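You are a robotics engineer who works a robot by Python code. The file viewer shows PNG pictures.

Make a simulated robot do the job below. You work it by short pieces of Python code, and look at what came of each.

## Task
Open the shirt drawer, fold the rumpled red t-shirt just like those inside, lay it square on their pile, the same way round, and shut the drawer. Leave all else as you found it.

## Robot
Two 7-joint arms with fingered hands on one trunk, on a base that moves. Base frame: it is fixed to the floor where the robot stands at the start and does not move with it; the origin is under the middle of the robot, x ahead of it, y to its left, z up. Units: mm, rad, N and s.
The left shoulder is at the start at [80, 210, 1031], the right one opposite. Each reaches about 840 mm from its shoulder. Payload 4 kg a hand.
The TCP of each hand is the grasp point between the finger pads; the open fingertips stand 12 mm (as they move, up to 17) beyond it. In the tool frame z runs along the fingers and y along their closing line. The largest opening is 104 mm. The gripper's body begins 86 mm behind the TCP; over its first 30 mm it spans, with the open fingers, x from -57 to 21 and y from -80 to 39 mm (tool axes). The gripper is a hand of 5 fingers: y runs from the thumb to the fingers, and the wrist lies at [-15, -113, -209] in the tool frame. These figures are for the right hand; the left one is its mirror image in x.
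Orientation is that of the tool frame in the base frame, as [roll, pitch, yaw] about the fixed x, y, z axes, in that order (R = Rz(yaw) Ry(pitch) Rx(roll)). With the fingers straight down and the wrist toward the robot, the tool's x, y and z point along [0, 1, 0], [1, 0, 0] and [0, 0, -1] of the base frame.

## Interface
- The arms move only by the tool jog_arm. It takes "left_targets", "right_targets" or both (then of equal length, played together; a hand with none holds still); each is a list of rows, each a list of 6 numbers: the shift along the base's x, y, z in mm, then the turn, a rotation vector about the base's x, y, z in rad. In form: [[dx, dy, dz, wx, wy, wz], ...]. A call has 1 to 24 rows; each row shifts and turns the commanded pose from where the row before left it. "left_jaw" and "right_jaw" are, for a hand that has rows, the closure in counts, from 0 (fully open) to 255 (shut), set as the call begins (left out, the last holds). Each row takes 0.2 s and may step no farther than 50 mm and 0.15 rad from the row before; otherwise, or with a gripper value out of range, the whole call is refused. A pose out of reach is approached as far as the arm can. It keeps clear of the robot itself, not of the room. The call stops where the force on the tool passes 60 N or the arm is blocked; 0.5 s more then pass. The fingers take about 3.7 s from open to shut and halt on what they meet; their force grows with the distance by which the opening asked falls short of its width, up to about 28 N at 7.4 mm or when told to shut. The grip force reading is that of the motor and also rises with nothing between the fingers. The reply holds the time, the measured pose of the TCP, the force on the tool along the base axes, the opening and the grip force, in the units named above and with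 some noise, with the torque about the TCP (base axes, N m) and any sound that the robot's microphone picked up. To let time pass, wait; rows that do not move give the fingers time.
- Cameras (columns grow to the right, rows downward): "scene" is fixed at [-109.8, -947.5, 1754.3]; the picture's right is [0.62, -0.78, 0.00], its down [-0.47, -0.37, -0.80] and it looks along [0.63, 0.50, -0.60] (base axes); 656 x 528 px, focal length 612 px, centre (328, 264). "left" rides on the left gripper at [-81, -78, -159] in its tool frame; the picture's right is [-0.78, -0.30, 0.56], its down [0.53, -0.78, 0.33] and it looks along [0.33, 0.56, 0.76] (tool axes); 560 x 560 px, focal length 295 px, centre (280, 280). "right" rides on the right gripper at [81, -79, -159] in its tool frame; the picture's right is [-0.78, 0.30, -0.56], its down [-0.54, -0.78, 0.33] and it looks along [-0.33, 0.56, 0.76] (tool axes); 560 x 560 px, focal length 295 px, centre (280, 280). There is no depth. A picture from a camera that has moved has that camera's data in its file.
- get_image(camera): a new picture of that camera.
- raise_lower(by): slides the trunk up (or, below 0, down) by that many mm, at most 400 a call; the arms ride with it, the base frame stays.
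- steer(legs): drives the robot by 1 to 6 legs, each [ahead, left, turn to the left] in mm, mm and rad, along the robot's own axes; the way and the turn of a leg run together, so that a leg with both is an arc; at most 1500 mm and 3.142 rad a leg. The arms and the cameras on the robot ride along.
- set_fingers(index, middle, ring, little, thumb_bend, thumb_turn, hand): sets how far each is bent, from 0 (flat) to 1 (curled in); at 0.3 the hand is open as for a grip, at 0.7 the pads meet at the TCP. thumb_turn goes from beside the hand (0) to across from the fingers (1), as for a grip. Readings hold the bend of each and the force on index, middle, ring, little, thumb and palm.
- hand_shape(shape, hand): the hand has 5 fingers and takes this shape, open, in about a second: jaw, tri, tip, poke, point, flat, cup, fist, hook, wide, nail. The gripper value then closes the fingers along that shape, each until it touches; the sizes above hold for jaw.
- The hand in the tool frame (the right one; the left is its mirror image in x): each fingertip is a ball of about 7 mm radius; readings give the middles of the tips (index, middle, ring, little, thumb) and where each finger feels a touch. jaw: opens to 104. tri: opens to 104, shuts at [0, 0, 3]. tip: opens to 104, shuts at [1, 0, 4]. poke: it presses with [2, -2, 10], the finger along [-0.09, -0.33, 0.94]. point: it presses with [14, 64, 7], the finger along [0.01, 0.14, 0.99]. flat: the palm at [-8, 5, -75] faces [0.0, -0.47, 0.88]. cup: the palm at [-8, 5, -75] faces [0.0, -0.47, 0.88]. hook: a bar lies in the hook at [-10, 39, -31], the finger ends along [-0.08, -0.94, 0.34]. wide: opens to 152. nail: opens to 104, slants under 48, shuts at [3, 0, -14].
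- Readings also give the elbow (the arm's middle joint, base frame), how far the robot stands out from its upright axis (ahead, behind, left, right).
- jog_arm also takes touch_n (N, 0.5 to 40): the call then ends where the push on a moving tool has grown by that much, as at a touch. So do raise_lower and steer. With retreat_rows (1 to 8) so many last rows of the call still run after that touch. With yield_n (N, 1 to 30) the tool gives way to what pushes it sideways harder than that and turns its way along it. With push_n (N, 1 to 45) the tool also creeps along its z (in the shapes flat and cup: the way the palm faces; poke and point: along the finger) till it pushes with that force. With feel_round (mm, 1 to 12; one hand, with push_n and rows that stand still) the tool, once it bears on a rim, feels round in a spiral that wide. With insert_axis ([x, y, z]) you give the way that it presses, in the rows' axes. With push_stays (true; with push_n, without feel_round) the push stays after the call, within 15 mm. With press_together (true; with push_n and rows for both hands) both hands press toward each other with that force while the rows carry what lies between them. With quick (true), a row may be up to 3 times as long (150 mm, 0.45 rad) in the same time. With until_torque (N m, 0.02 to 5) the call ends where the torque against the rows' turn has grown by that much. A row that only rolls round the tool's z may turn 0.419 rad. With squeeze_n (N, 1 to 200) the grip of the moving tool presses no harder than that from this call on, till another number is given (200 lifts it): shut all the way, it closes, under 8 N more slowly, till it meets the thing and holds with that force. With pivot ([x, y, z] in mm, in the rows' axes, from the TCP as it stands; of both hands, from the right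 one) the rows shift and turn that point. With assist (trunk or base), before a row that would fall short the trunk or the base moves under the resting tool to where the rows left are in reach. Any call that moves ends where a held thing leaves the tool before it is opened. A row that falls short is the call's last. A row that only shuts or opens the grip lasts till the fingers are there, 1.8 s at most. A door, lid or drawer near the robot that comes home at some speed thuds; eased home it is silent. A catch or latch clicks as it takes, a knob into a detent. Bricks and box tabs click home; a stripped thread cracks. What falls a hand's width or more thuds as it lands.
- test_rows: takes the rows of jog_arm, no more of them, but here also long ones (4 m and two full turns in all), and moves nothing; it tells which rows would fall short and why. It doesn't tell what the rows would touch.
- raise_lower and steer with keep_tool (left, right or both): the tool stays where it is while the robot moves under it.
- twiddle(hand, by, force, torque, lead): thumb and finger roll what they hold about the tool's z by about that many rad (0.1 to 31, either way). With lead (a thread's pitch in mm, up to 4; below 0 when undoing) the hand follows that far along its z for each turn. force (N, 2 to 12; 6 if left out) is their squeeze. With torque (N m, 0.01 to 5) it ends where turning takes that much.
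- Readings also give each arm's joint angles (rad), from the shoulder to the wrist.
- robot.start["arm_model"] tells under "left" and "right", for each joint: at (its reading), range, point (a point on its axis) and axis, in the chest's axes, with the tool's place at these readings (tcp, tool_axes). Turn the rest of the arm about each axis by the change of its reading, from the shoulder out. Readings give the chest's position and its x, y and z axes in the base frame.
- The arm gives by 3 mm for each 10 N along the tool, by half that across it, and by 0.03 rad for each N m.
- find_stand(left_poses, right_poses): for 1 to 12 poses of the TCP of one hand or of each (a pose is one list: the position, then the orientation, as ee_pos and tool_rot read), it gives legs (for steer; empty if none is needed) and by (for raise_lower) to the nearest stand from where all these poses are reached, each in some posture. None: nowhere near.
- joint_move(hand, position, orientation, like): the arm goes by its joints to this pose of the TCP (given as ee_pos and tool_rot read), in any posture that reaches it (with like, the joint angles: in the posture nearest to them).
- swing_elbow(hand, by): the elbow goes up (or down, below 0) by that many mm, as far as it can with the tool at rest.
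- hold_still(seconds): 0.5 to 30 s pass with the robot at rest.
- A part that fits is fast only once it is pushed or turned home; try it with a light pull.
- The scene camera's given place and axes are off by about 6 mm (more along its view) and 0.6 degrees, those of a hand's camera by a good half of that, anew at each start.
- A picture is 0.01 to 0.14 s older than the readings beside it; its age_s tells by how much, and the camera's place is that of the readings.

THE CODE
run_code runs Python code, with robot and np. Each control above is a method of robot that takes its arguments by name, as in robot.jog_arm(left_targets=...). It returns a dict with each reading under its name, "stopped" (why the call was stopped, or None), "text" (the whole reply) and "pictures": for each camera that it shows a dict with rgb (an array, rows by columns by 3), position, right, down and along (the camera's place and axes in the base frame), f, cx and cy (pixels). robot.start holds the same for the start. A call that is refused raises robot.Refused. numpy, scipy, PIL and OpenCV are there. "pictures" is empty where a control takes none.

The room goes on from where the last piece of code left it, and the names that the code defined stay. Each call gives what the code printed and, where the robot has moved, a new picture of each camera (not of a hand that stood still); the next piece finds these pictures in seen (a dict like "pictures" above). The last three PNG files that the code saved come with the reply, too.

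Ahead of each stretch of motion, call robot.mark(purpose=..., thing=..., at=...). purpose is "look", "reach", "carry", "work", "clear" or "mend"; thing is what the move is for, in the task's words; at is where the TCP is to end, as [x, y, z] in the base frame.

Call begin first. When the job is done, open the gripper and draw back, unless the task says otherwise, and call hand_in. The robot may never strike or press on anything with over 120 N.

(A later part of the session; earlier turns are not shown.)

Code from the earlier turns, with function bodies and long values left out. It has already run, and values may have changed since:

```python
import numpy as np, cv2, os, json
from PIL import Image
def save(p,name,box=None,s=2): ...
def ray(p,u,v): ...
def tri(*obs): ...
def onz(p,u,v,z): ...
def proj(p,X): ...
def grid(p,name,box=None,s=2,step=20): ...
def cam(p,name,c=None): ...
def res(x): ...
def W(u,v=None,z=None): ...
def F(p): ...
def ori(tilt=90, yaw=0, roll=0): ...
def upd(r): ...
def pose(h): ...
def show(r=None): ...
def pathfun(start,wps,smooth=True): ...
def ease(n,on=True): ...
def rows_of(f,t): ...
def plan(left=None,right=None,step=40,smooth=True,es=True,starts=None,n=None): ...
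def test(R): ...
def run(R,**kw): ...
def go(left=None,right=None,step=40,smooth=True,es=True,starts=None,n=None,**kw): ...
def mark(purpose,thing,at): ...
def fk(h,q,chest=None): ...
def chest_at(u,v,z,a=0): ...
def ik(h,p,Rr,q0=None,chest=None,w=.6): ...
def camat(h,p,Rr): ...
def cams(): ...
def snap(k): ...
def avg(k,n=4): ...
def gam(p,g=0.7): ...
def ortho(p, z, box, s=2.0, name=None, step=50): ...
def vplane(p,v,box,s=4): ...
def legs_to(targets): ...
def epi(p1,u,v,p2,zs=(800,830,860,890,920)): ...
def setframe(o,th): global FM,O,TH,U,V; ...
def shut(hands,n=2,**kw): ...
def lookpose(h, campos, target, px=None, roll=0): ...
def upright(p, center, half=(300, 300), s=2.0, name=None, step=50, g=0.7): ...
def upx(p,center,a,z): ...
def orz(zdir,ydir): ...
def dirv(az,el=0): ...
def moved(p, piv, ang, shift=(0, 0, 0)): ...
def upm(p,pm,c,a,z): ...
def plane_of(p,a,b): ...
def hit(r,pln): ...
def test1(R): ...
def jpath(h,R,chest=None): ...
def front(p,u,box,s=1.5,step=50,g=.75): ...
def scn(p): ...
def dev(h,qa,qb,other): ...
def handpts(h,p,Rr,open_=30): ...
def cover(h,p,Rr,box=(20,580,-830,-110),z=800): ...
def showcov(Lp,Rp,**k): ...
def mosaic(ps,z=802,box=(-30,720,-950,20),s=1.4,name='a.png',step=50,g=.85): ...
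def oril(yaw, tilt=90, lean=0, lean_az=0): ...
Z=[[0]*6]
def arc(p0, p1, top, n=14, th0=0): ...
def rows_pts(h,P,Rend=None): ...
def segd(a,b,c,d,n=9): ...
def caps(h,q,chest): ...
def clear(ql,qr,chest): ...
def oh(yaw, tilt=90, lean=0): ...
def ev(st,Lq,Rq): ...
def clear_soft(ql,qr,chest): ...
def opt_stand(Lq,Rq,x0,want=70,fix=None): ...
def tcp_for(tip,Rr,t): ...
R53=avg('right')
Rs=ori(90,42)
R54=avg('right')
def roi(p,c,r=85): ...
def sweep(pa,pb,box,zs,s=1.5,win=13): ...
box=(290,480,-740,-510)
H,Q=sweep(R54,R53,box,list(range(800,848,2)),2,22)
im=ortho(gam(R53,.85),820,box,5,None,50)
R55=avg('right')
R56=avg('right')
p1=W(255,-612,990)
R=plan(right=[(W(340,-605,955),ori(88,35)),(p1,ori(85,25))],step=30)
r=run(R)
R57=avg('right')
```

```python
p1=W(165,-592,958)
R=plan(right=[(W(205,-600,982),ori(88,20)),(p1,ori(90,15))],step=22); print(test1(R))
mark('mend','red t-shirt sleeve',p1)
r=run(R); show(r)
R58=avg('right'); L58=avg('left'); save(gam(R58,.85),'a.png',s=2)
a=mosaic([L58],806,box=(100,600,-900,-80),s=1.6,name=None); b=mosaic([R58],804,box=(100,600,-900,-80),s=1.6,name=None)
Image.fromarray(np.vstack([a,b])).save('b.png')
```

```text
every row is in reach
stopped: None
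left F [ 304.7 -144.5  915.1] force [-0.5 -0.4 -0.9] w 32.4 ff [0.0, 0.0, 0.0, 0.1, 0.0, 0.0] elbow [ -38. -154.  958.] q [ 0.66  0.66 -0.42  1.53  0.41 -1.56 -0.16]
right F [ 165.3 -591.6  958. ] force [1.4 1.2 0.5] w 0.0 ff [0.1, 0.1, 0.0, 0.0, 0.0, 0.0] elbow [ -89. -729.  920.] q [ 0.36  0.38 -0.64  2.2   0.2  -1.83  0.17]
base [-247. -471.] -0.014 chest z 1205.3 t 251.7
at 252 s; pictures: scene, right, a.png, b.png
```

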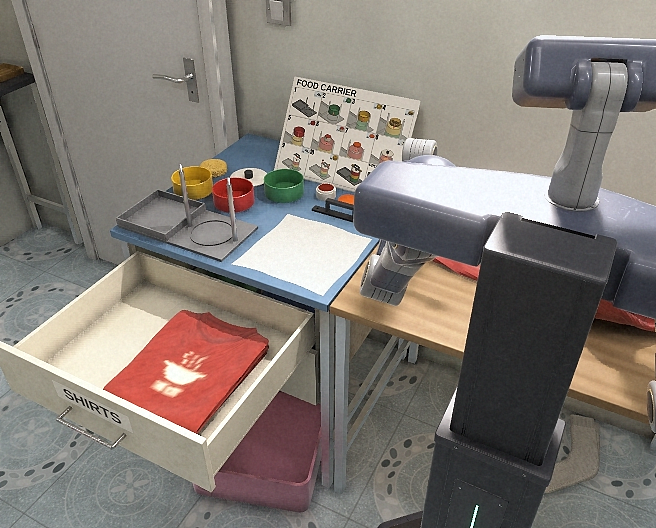

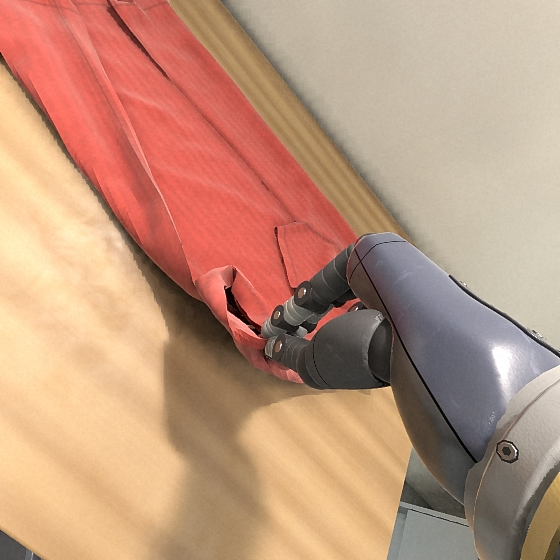

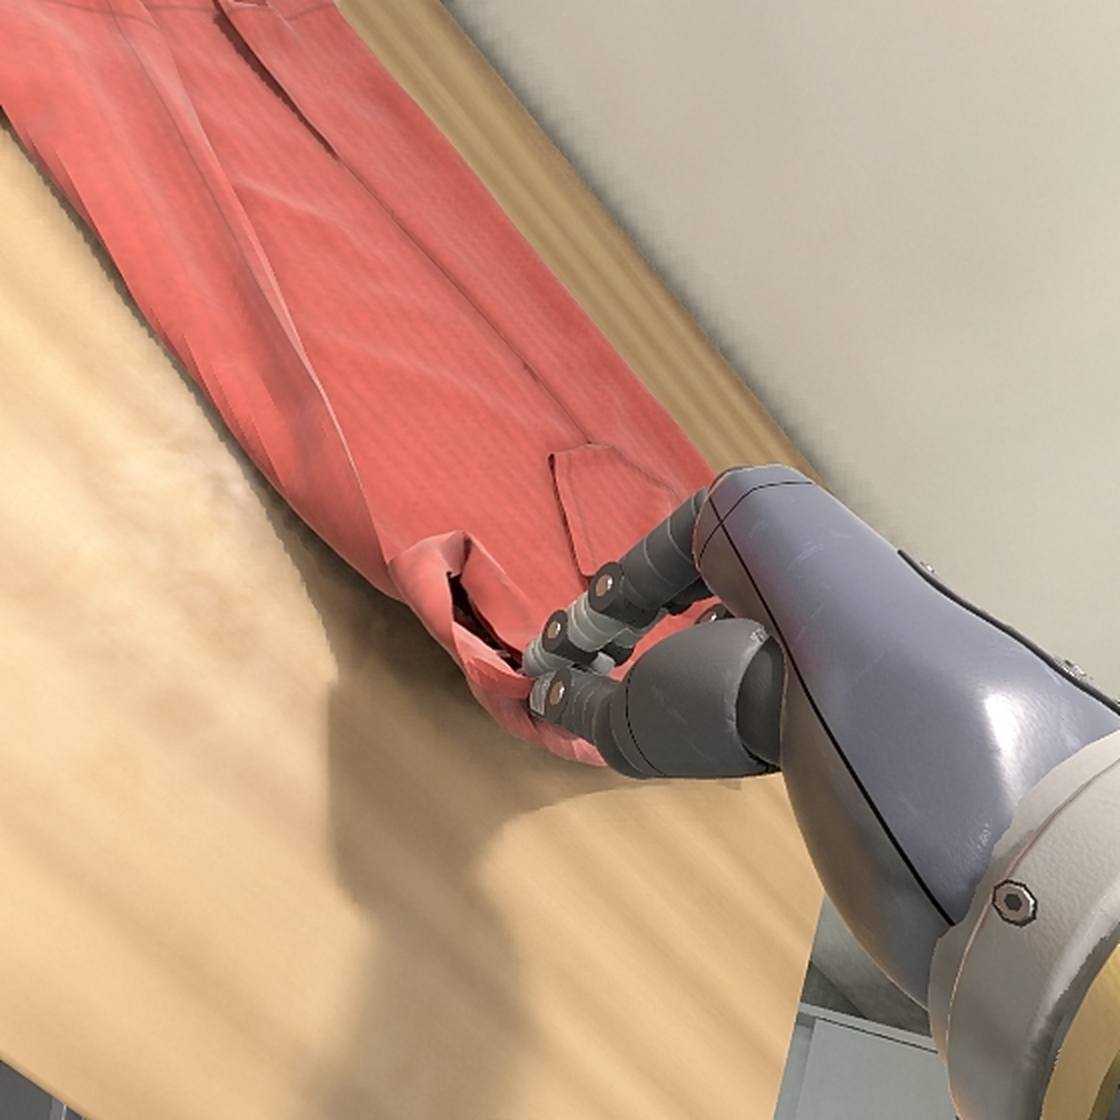

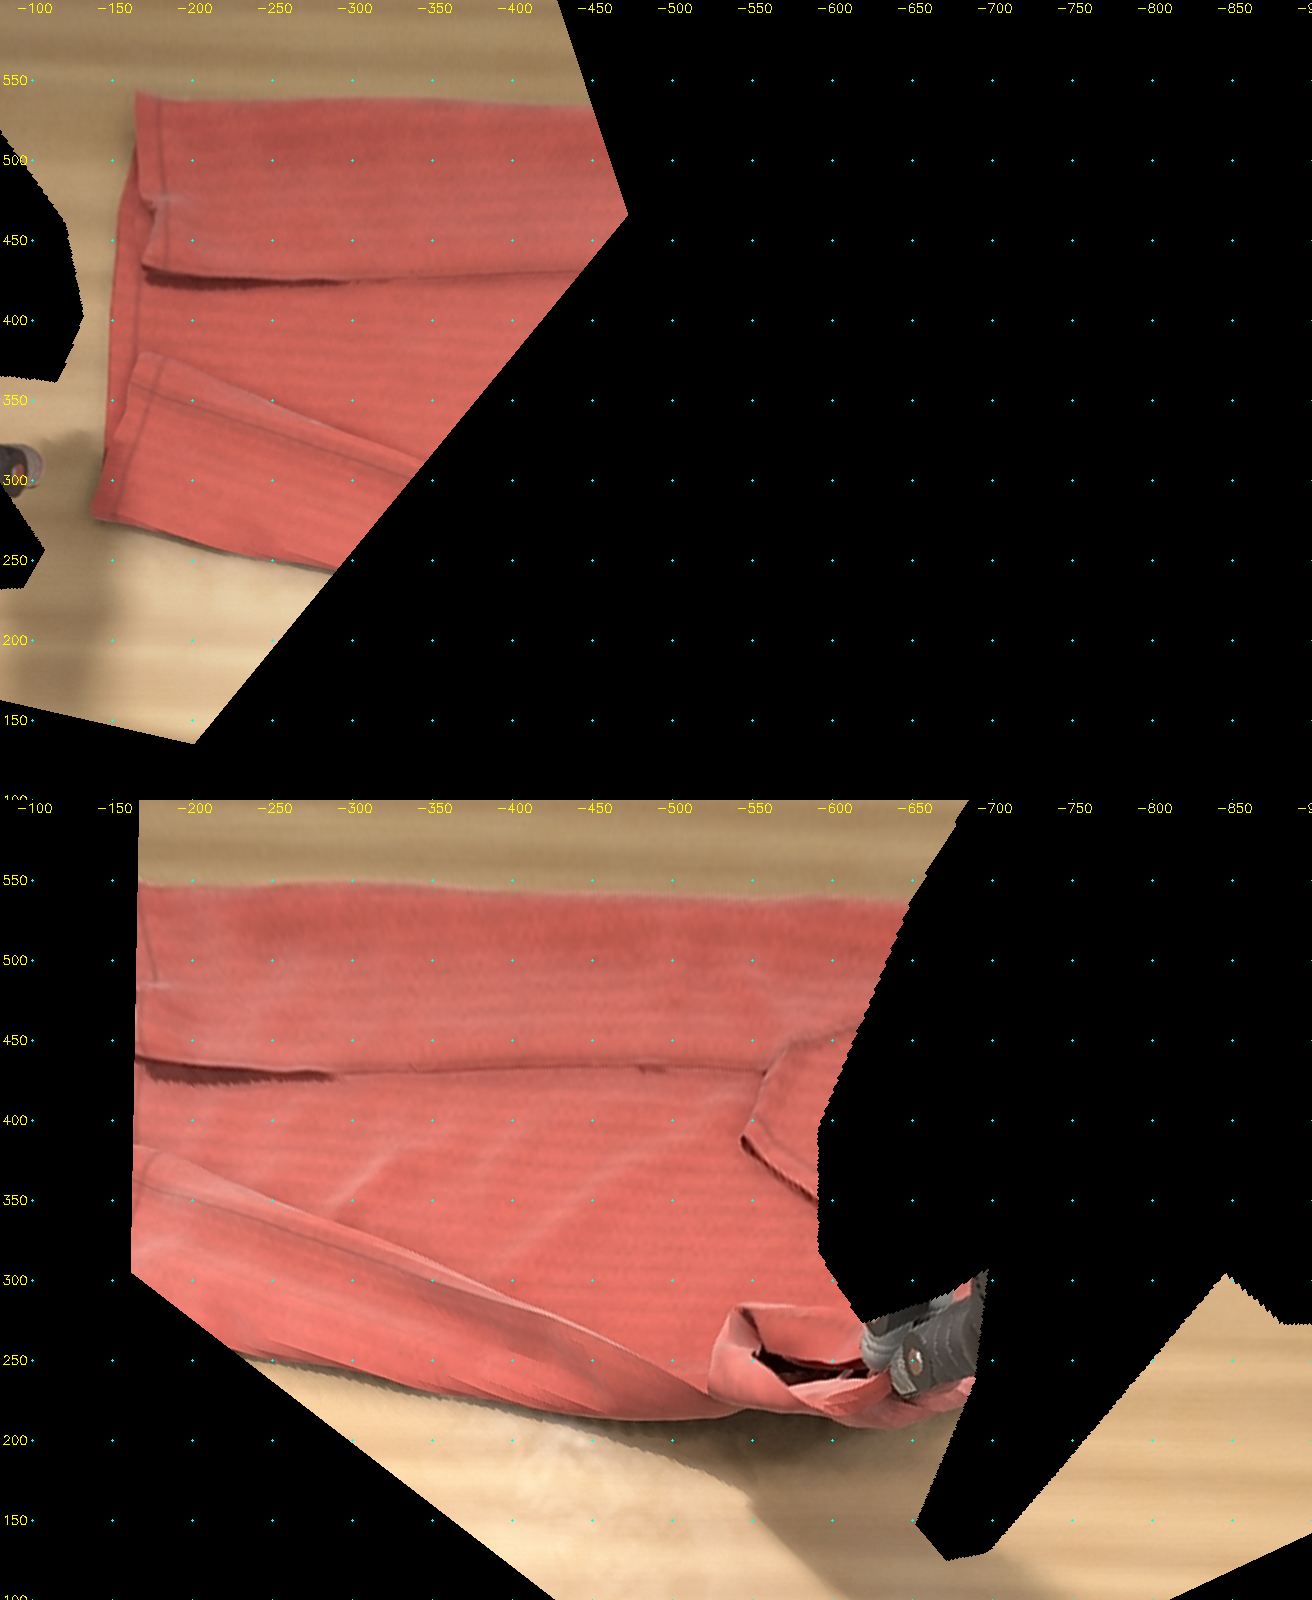

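```python
S58=avg('scene'); save(gam(S58,.7),'a.png',box=(560,260,656,380),s=8)
print(proj(scn(S58),W(np.array([[252,-786,802],[250,-700,802],[250,-600,802.]]))))
save(gam(R58,.7),'b.png',box=(180,250,440,450),s=5)
for q in [(370,393),(300,392),(260,412),(245,430)]: print(q,F(onz(R58,*q,798)).round())
```

```text
[[694.16750303 342.43127444]
 [652.12681393 330.74200416]
 [605.58896329 317.16379696]]
(370, 393) [ 308. -819.  798.]
(300, 392) [ 228. -714.  798.]
(260, 412) [ 175. -680.  798.]
(245, 430) [ 150. -676.  798.]
at 252 s; pictures: a.png, b.png
```

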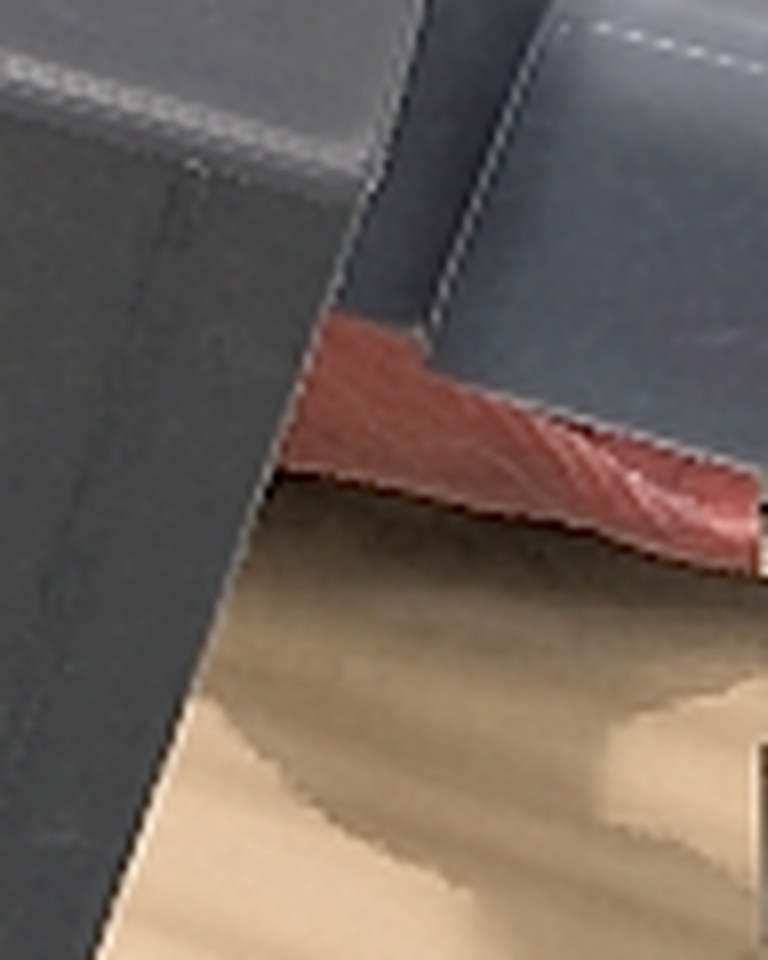

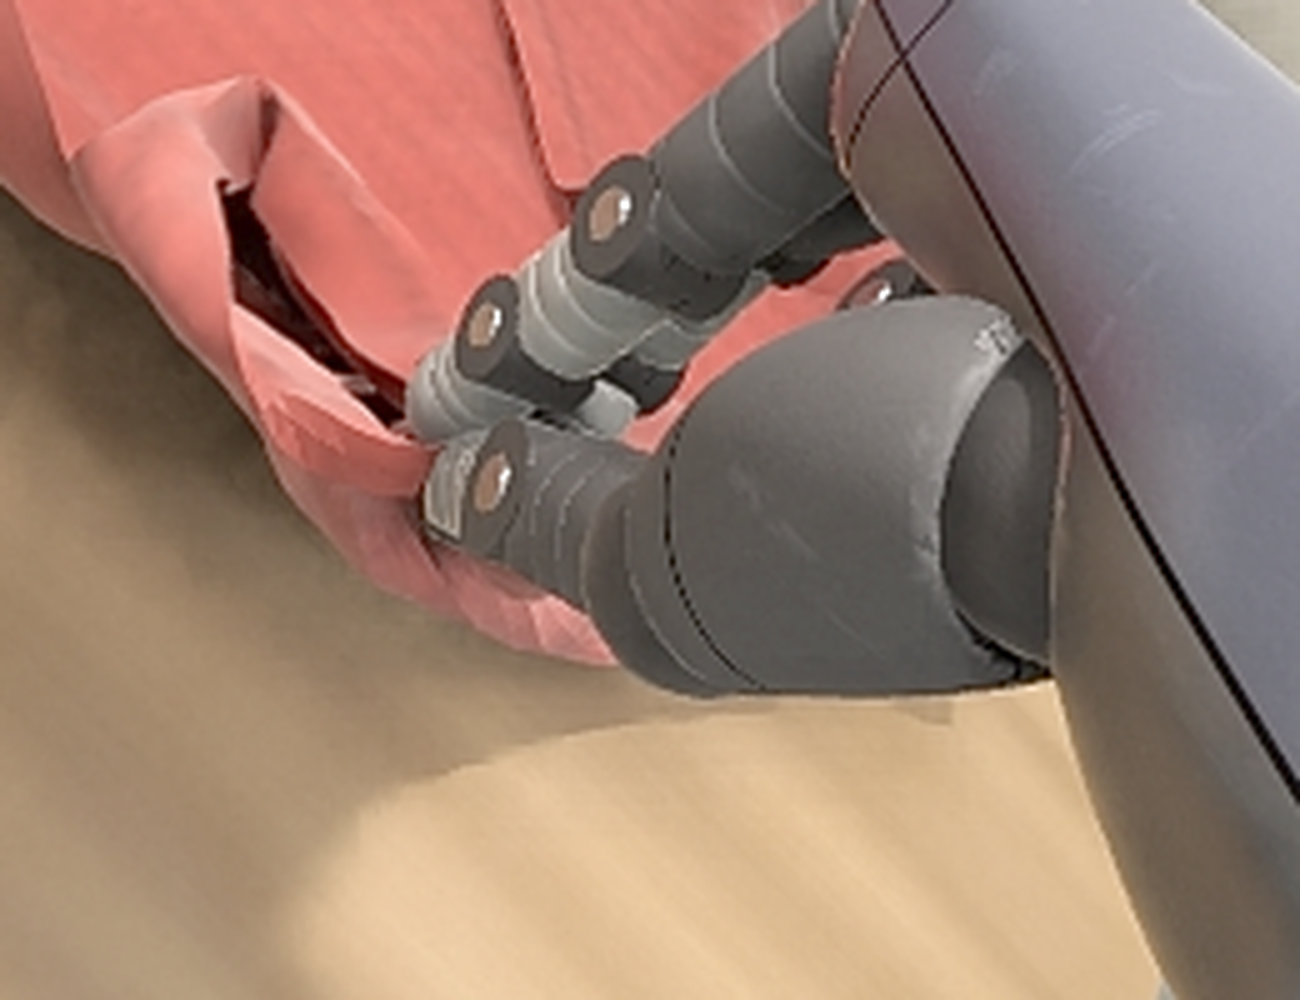

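```python
p1=W(178,-612,900)
R=plan(right=[(p1,ori(86,42))],step=22); print(test1(R)); print(jpath('right',R)[-1].round(2))
mark('mend','red t-shirt sleeve',p1)
r=run(R); show(r)
R59=avg('right'); L59=avg('left'); save(gam(R59,.85),'a.png',s=2)
a=mosaic([L59],806,box=(100,600,-900,-80),s=1.6,name=None); b=mosaic([R59],804,box=(100,600,-900,-80),s=1.6,name=None)
Image.fromarray(np.vstack([a,b])).save('b.png')
```

```text
every row is in reach
[ 0.58  0.22 -0.56  2.01  0.58 -1.61 -0.55  0.  ]
stopped: None
left F [ 304.8 -144.6  915.2] force [ 1.  -0.6 -0.8] w 32.4 ff [0.0, 0.0, 0.0, 0.1, 0.0, 0.1] elbow [ -38. -154.  958.] q [ 0.66  0.66 -0.42  1.53  0.41 -1.56 -0.16]
right F [ 177.9 -612.2  899.5] force [-0.2  1.5  0. ] w 0.0 ff [0.0, 0.0, 0.0, 0.0, 0.1, 0.1] elbow [-140. -719.  909.] q [ 0.58  0.22 -0.55  2.02  0.58 -1.61 -0.55]
base [-247. -471.] -0.014 chest z 1205.4 t 254.0
at 254 s; pictures: scene, right, a.png, b.png
```

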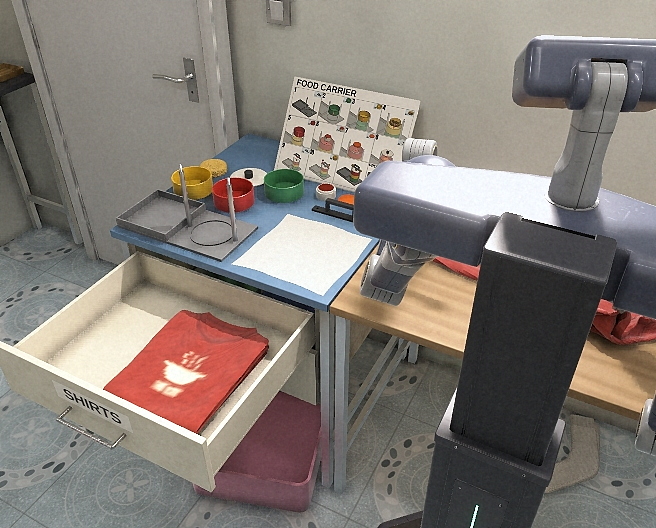

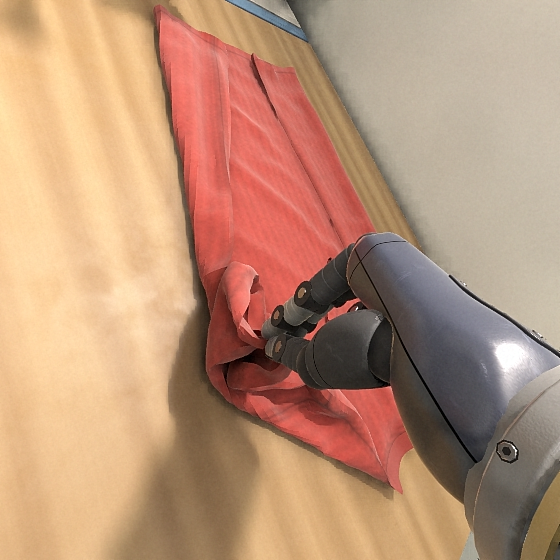

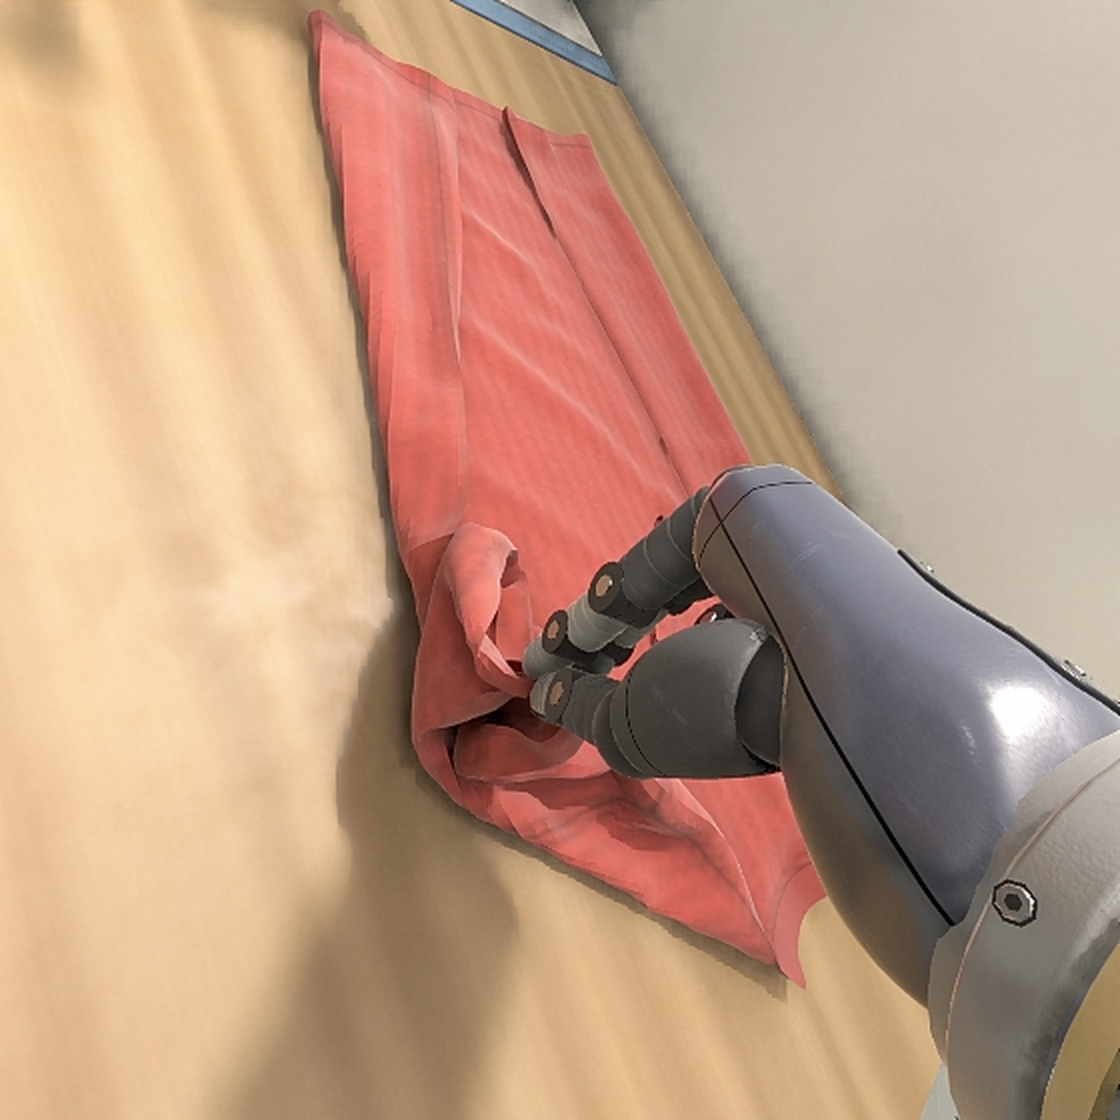

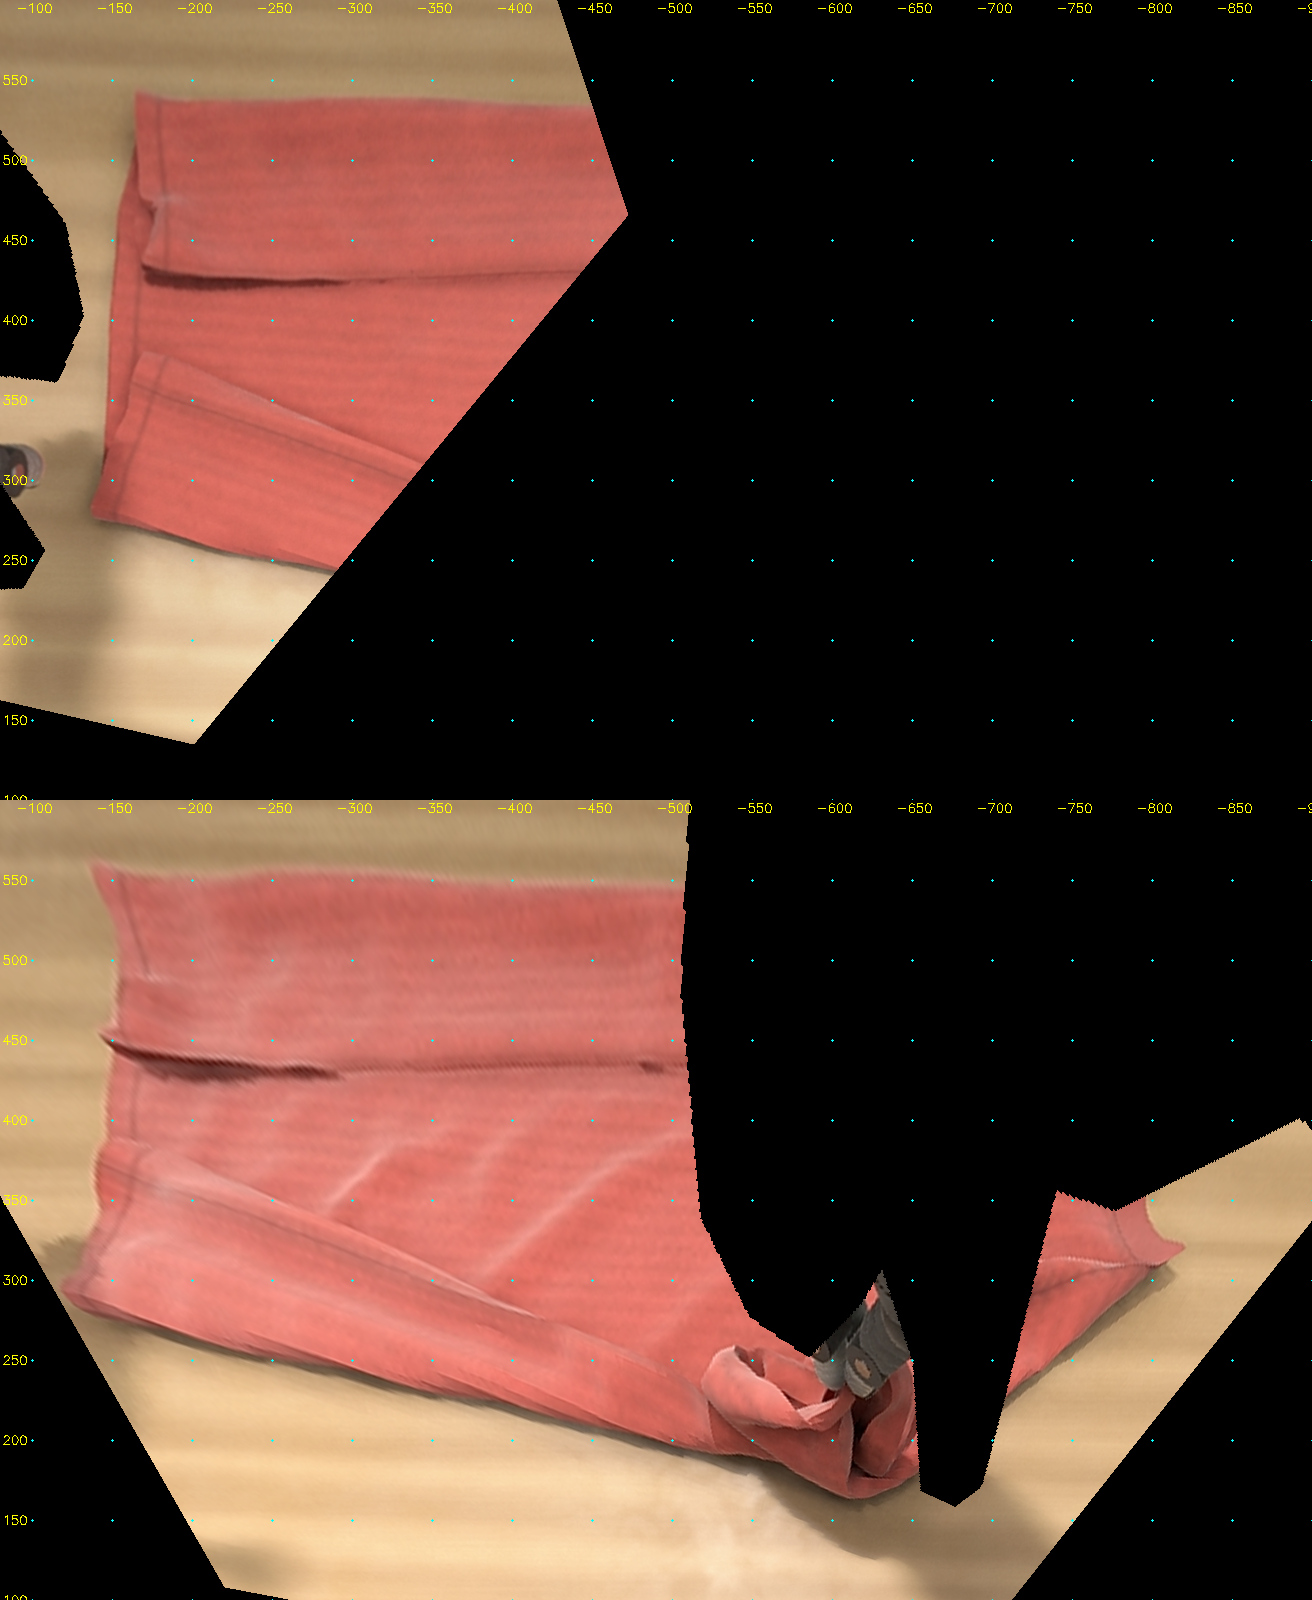

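```python
p1=W(66,-618,828)
R=plan(right=[(W(112,-618,885),ori(88,32)),(p1,ori(90,20))],step=22); print(test1(R)); print(jpath('right',R)[-1].round(2))
mark('mend','red t-shirt sleeve',p1)
r=run(R); show(r)
R60=avg('right'); L60=avg('left'); save(gam(R60,.85),'a.png',s=2)
a=mosaic([L60],806,box=(0,600,-900,-80),s=1.4,name=None); b=mosaic([R60],804,box=(0,600,-900,-80),s=1.4,name=None)
Image.fromarray(np.vstack([a,b])).save('b.png')
```

```text
every row is in reach
[ 0.57 -0.52 -0.45  2.27  0.13 -1.24 -0.6   0.  ]
stopped: None
left F [ 304.9 -144.4  915. ] force [ 1.5 -1.4 -0.5] w 32.4 ff [0.0, 0.0, 0.0, 0.0, 0.0, 0.0] elbow [ -38. -154.  958.] q [ 0.66  0.67 -0.42  1.53  0.41 -1.56 -0.16]
right F [  65.8 -618.1  828. ] force [0.7 1.9 1. ] w 0.0 ff [0.0, 0.0, 0.0, 0.0, 0.0, 0.0] elbow [-317. -612.  952.] q [ 0.51 -0.51 -0.42  2.27  0.12 -1.25 -0.56]
base [-247. -471.] -0.014 chest z 1205.2 t 256.6
at 257 s; pictures: scene, right, a.png, b.png
```

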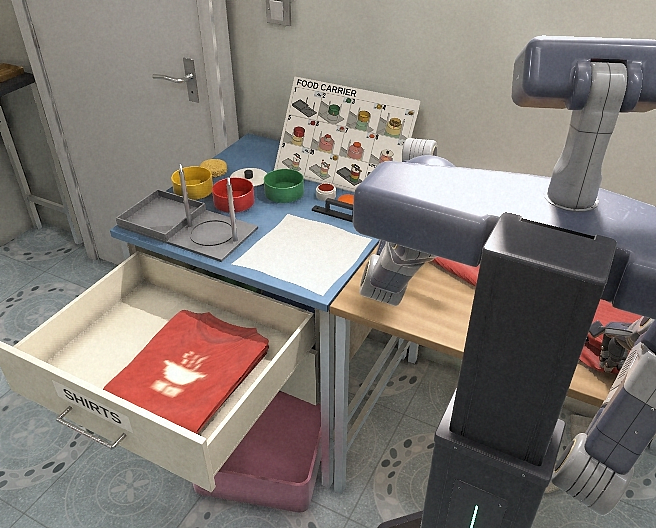

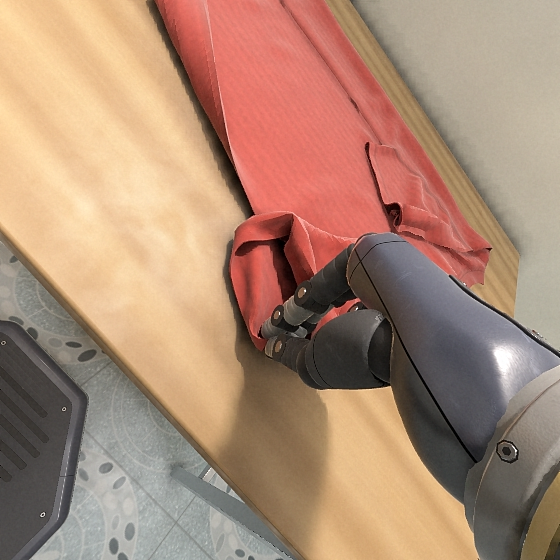

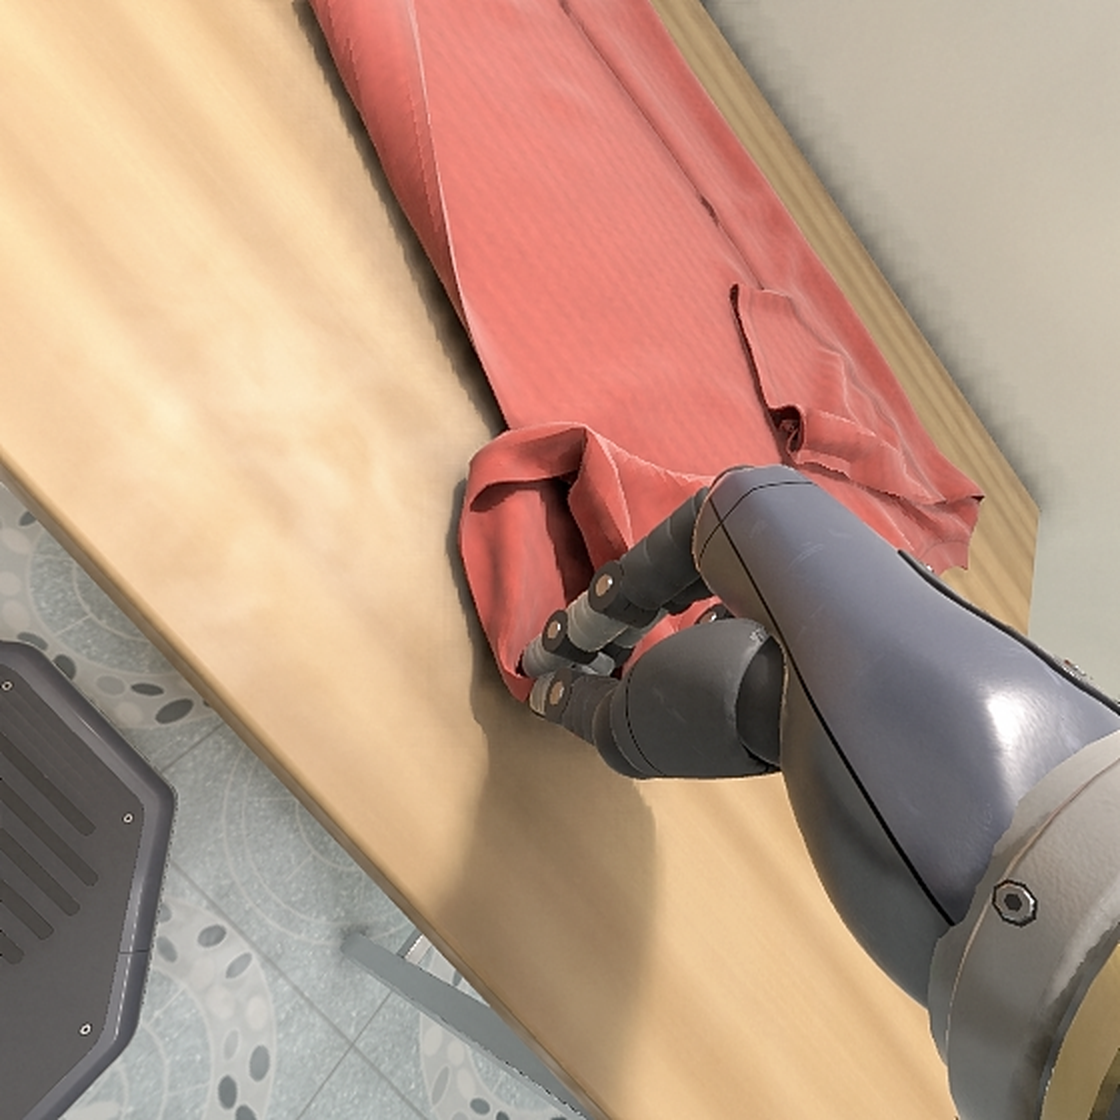

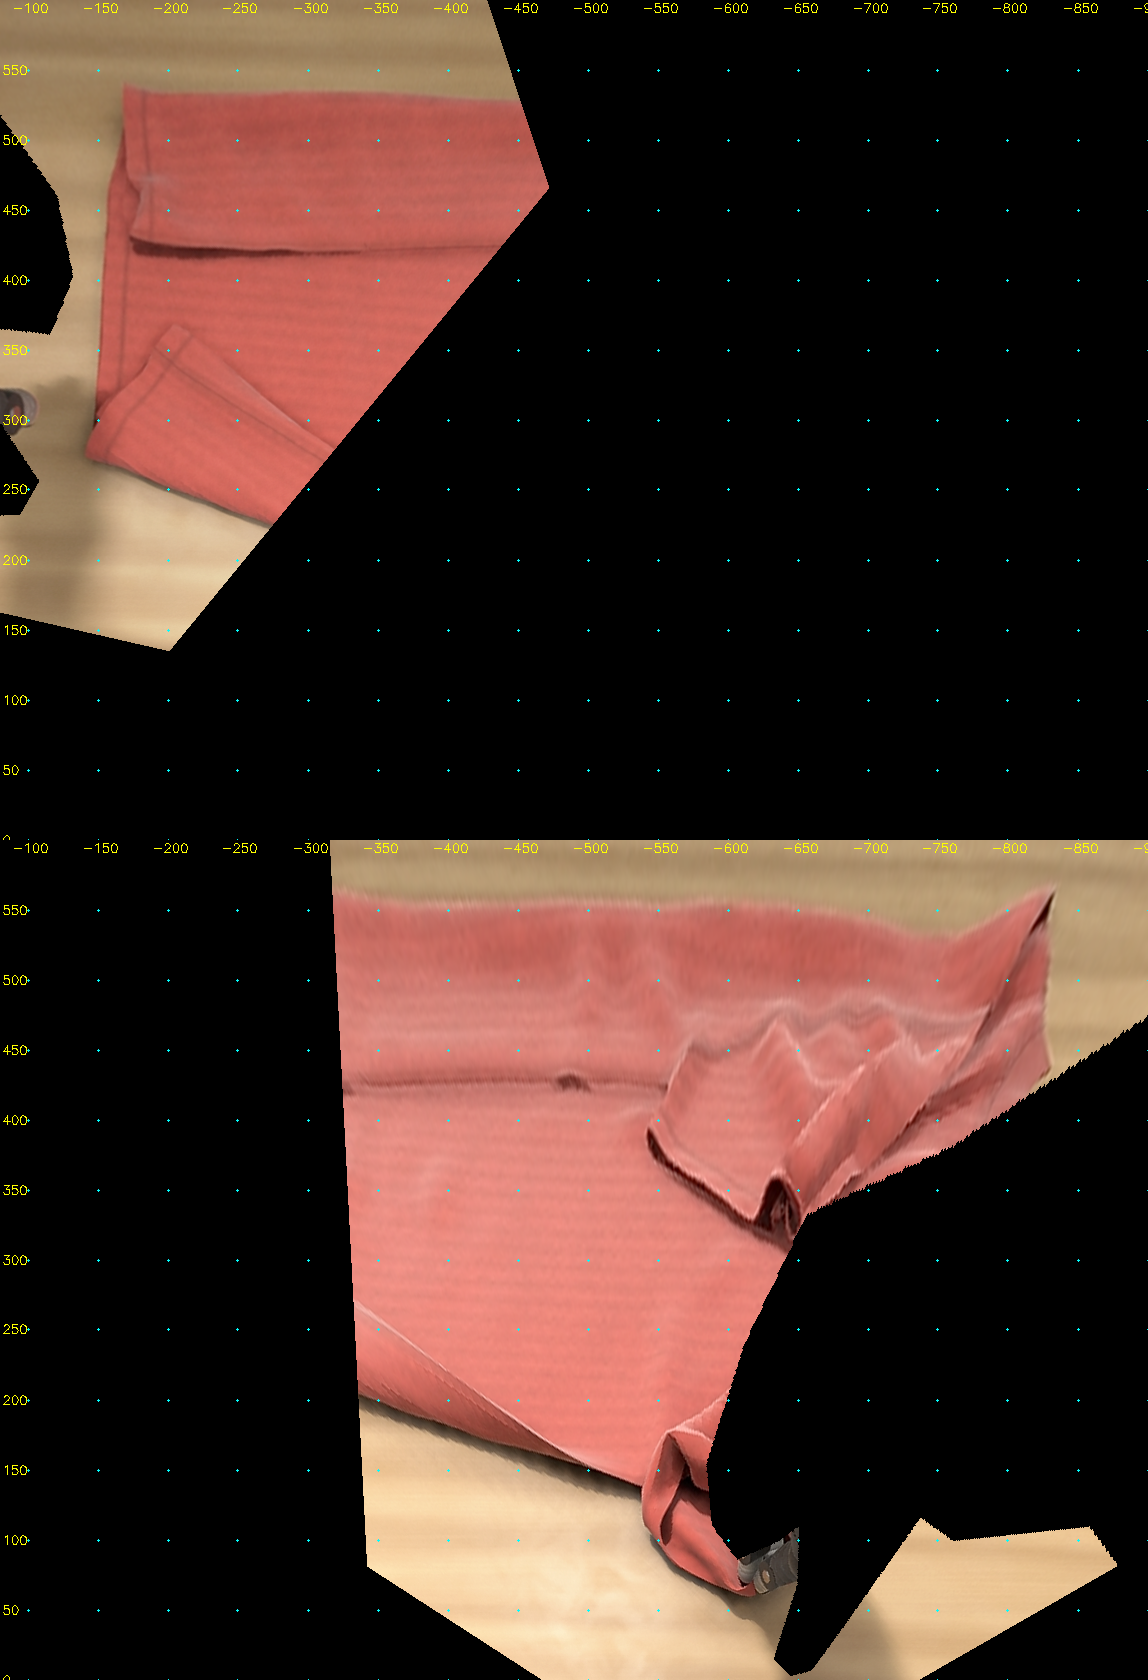

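```python
bx=(20,340,-830,-500)
for Rq in [(W(150,-720,930),ori(95,10)),(W(170,-720,950),ori(95,25)),(W(190,-700,950),ori(95,35)),(W(130,-760,930),ori(92,10))]:
    a=cover('right',*Rq,box=bx); print('\n'.join(''.join('.R'[int(x)] for x in r) for r in a)); print(ik('right',*Rq)[0].round(2),F(camat('right',*Rq)['position']).round())
```

```text
RRRRRRRR....
RRRRRRRR....
RRRRRRRR....
RRRRRRRRRRR.
RRRRRRRRRRR.
.RRRRRRRRR..
..RRRRRRRR.R
...RRRRRRRRR
.....RRRRRRR
[ 0.53  0.27 -0.28  2.16  0.31 -1.88 -0.25] [  72. -648. 1095.]
RRRRRRR.....
RRRRRRR...R.
RRRRRRRRRRR.
RRRRRRRRRRR.
RRRRRRRRRR..
RRRRRRRRRRR.
.RRRRRRRRRRR
...RRRRRRRRR
......RRRRR.
[ 0.53  0.43 -0.25  2.04  0.51 -1.96 -0.42] [  76. -670. 1115.]
RRRRR.......
RRRRRR..R...
RRRRRRRRRR..
RRRRRRRRRR..
RRRRRRRRRR.R
RRRRRRRRRRRR
RRRRRRRRRRRR
...RRRRRRRR.
.......RR...
[ 0.49  0.5  -0.27  1.93  0.58 -1.94 -0.5 ] [  89. -667. 1115.]
RRRRRRRRRR..
RRRRRRRRRR..
RRRRRRRRR...
RRRRRRRRRR.R
RRRRRRRRRRRR
.RRRRRRRRRRR
...RRRRRRRR.
....RRRRRRRR
......RRRRRR
[ 0.68  0.21 -0.21  2.2   0.42 -1.86 -0.42] [  43. -689. 1091.]
at 257 s; pictures: none, as the robot has not moved
```

```python
mark('mend','red t-shirt sleeve',W(140,-740,925))
r=upd(robot.jog_arm(right_targets=Z*4,right_jaw=180))
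R=plan(right=[(W(72,-635,875),ori(90,18)),(W(140,-740,925),ori(94,10))],step=30); print(test1(R))
r=run(R); show(r)
R61=avg('right'); save(gam(R61,.85),'a.png',s=2)
mosaic([R61],806,box=(0,600,-900,-400),s=2.2,name='b.png');
```

```text
every row is in reach
stopped: None
left F [ 304.6 -144.9  915.2] force [ 1.  -0.2 -2.2] w 32.4 ff [0.1, 0.0, 0.0, 0.0, 0.0, 0.0] elbow [ -38. -154.  958.] q [ 0.66  0.66 -0.42  1.53  0.41 -1.56 -0.16]
right F [ 140.4 -740.6  924.6] force [-0.5  1.4  0.6] w 31.2 ff [0.0, 0.0, 0.1, 0.1, 0.0, 0.0] elbow [-141. -719.  908.] q [ 0.68  0.22 -0.32  2.18  0.37 -1.85 -0.33]
base [-247. -471.] -0.014 chest z 1205.2 t 260.5
at 260 s; pictures: scene, right, a.png, b.png
```

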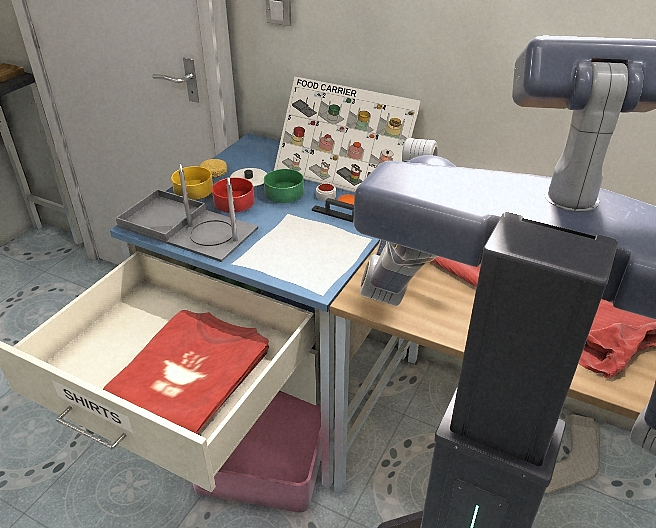

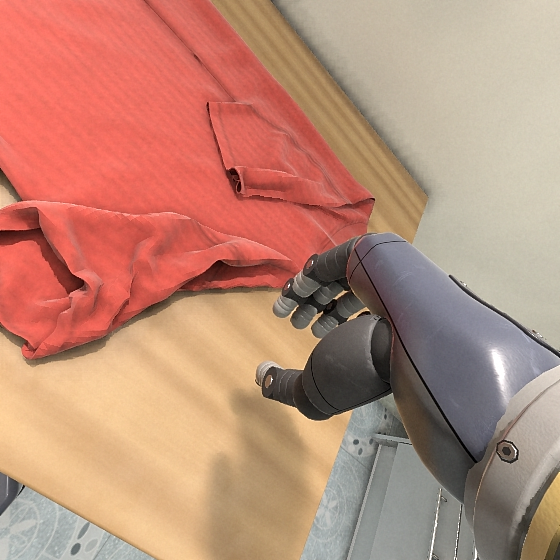

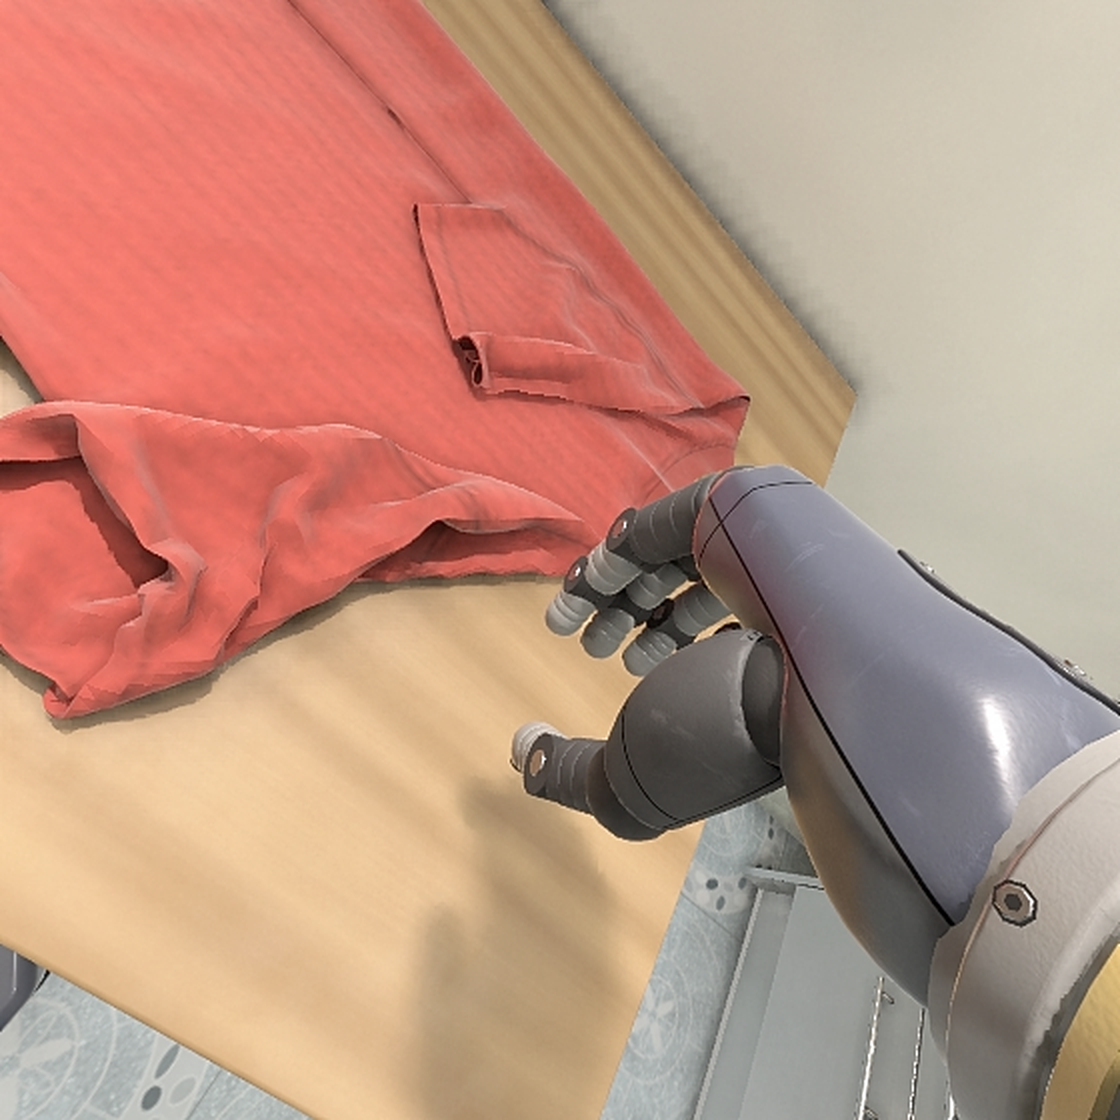

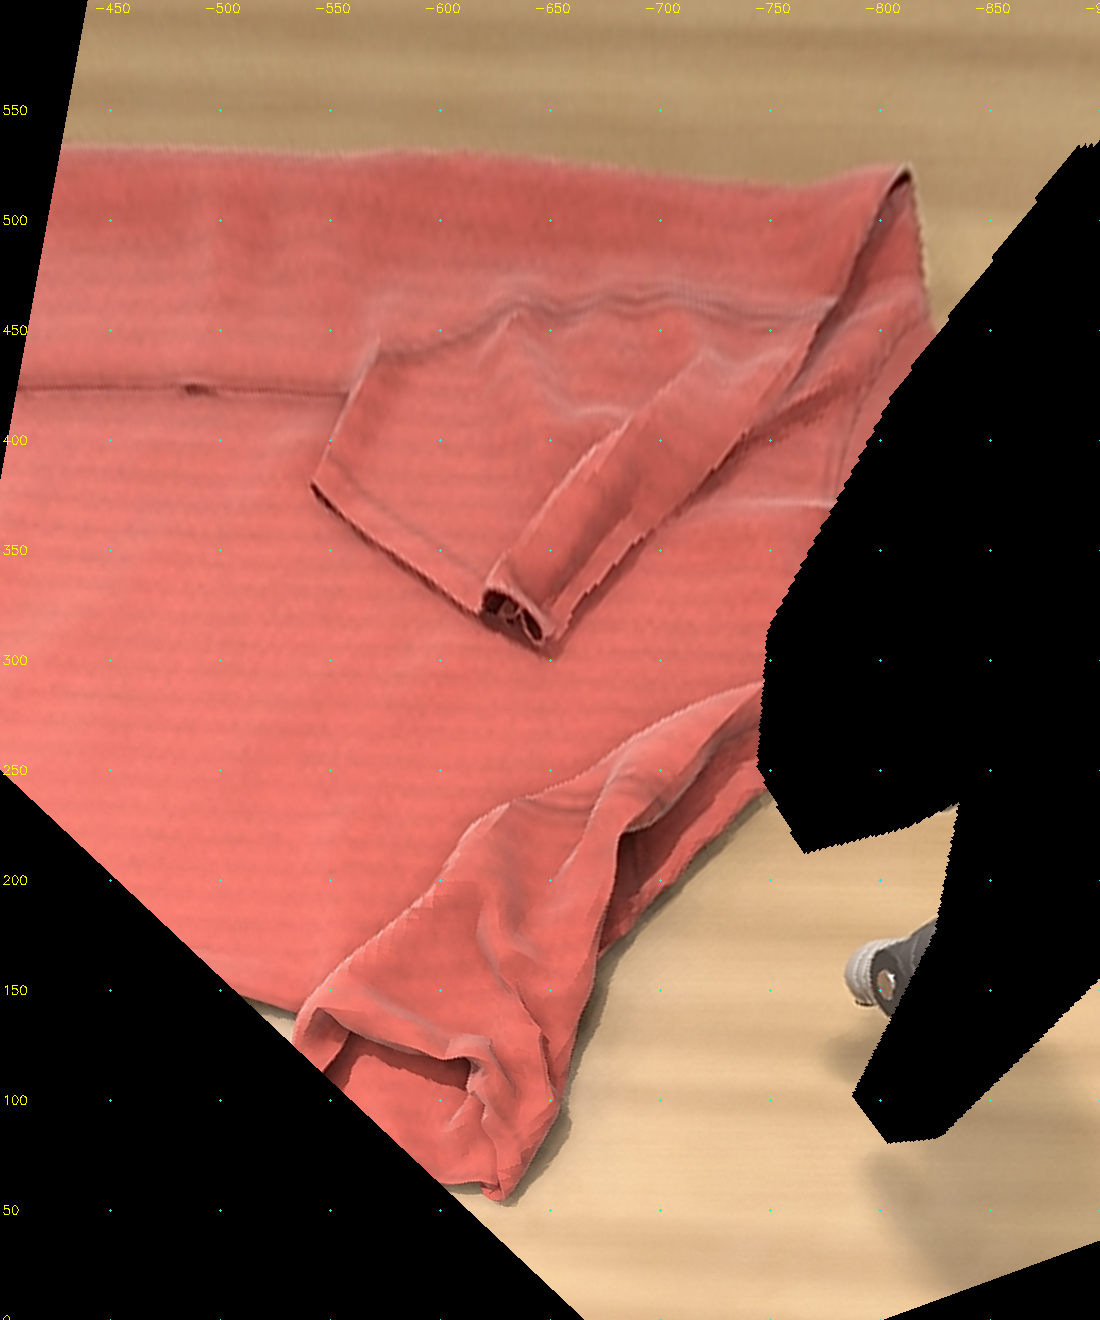

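```python
p1=W(135,-570,885)
R=plan(right=[(p1,ori(90,5))],step=35); print(test1(R),jpath('right',R)[-1].round(2))
mark('mend','red t-shirt sleeve',p1)
r=run(R); show(r)
R62=avg('right'); save(gam(R62,.85),'c.png',s=2)
b=roi(R62,(125,-590,815),95); grid(gam(R62,.85),'a.png',box=b,s=1200/(b[2]-b[0]),step=10)
b=(0,180,170,370); grid(gam(R61,.85),'b.png',box=b,s=6,step=10)
```

```text
every row is in reach [ 0.27  0.01 -0.71  2.18 -0.2  -1.57  0.28  0.  ]
stopped: None
left F [ 304.8 -144.5  915.1] force [ 2.   0.4 -1.2] w 32.4 ff [0.0, 0.0, 0.0, 0.1, 0.1, 0.0] elbow [ -38. -154.  958.] q [ 0.66  0.66 -0.42  1.53  0.41 -1.56 -0.16]
right F [ 134.1 -569.   885.2] force [-0.7  1.6  0.7] w 31.2 ff [0.0, 0.1, 0.0, 0.0, 0.1, 0.1] elbow [-190. -693.  905.] q [ 0.24  0.   -0.69  2.18 -0.21 -1.58  0.28]
base [-247. -471.] -0.014 chest z 1205.2 t 262.3
at 262 s; pictures: scene, right, c.png, a.png, b.png
```

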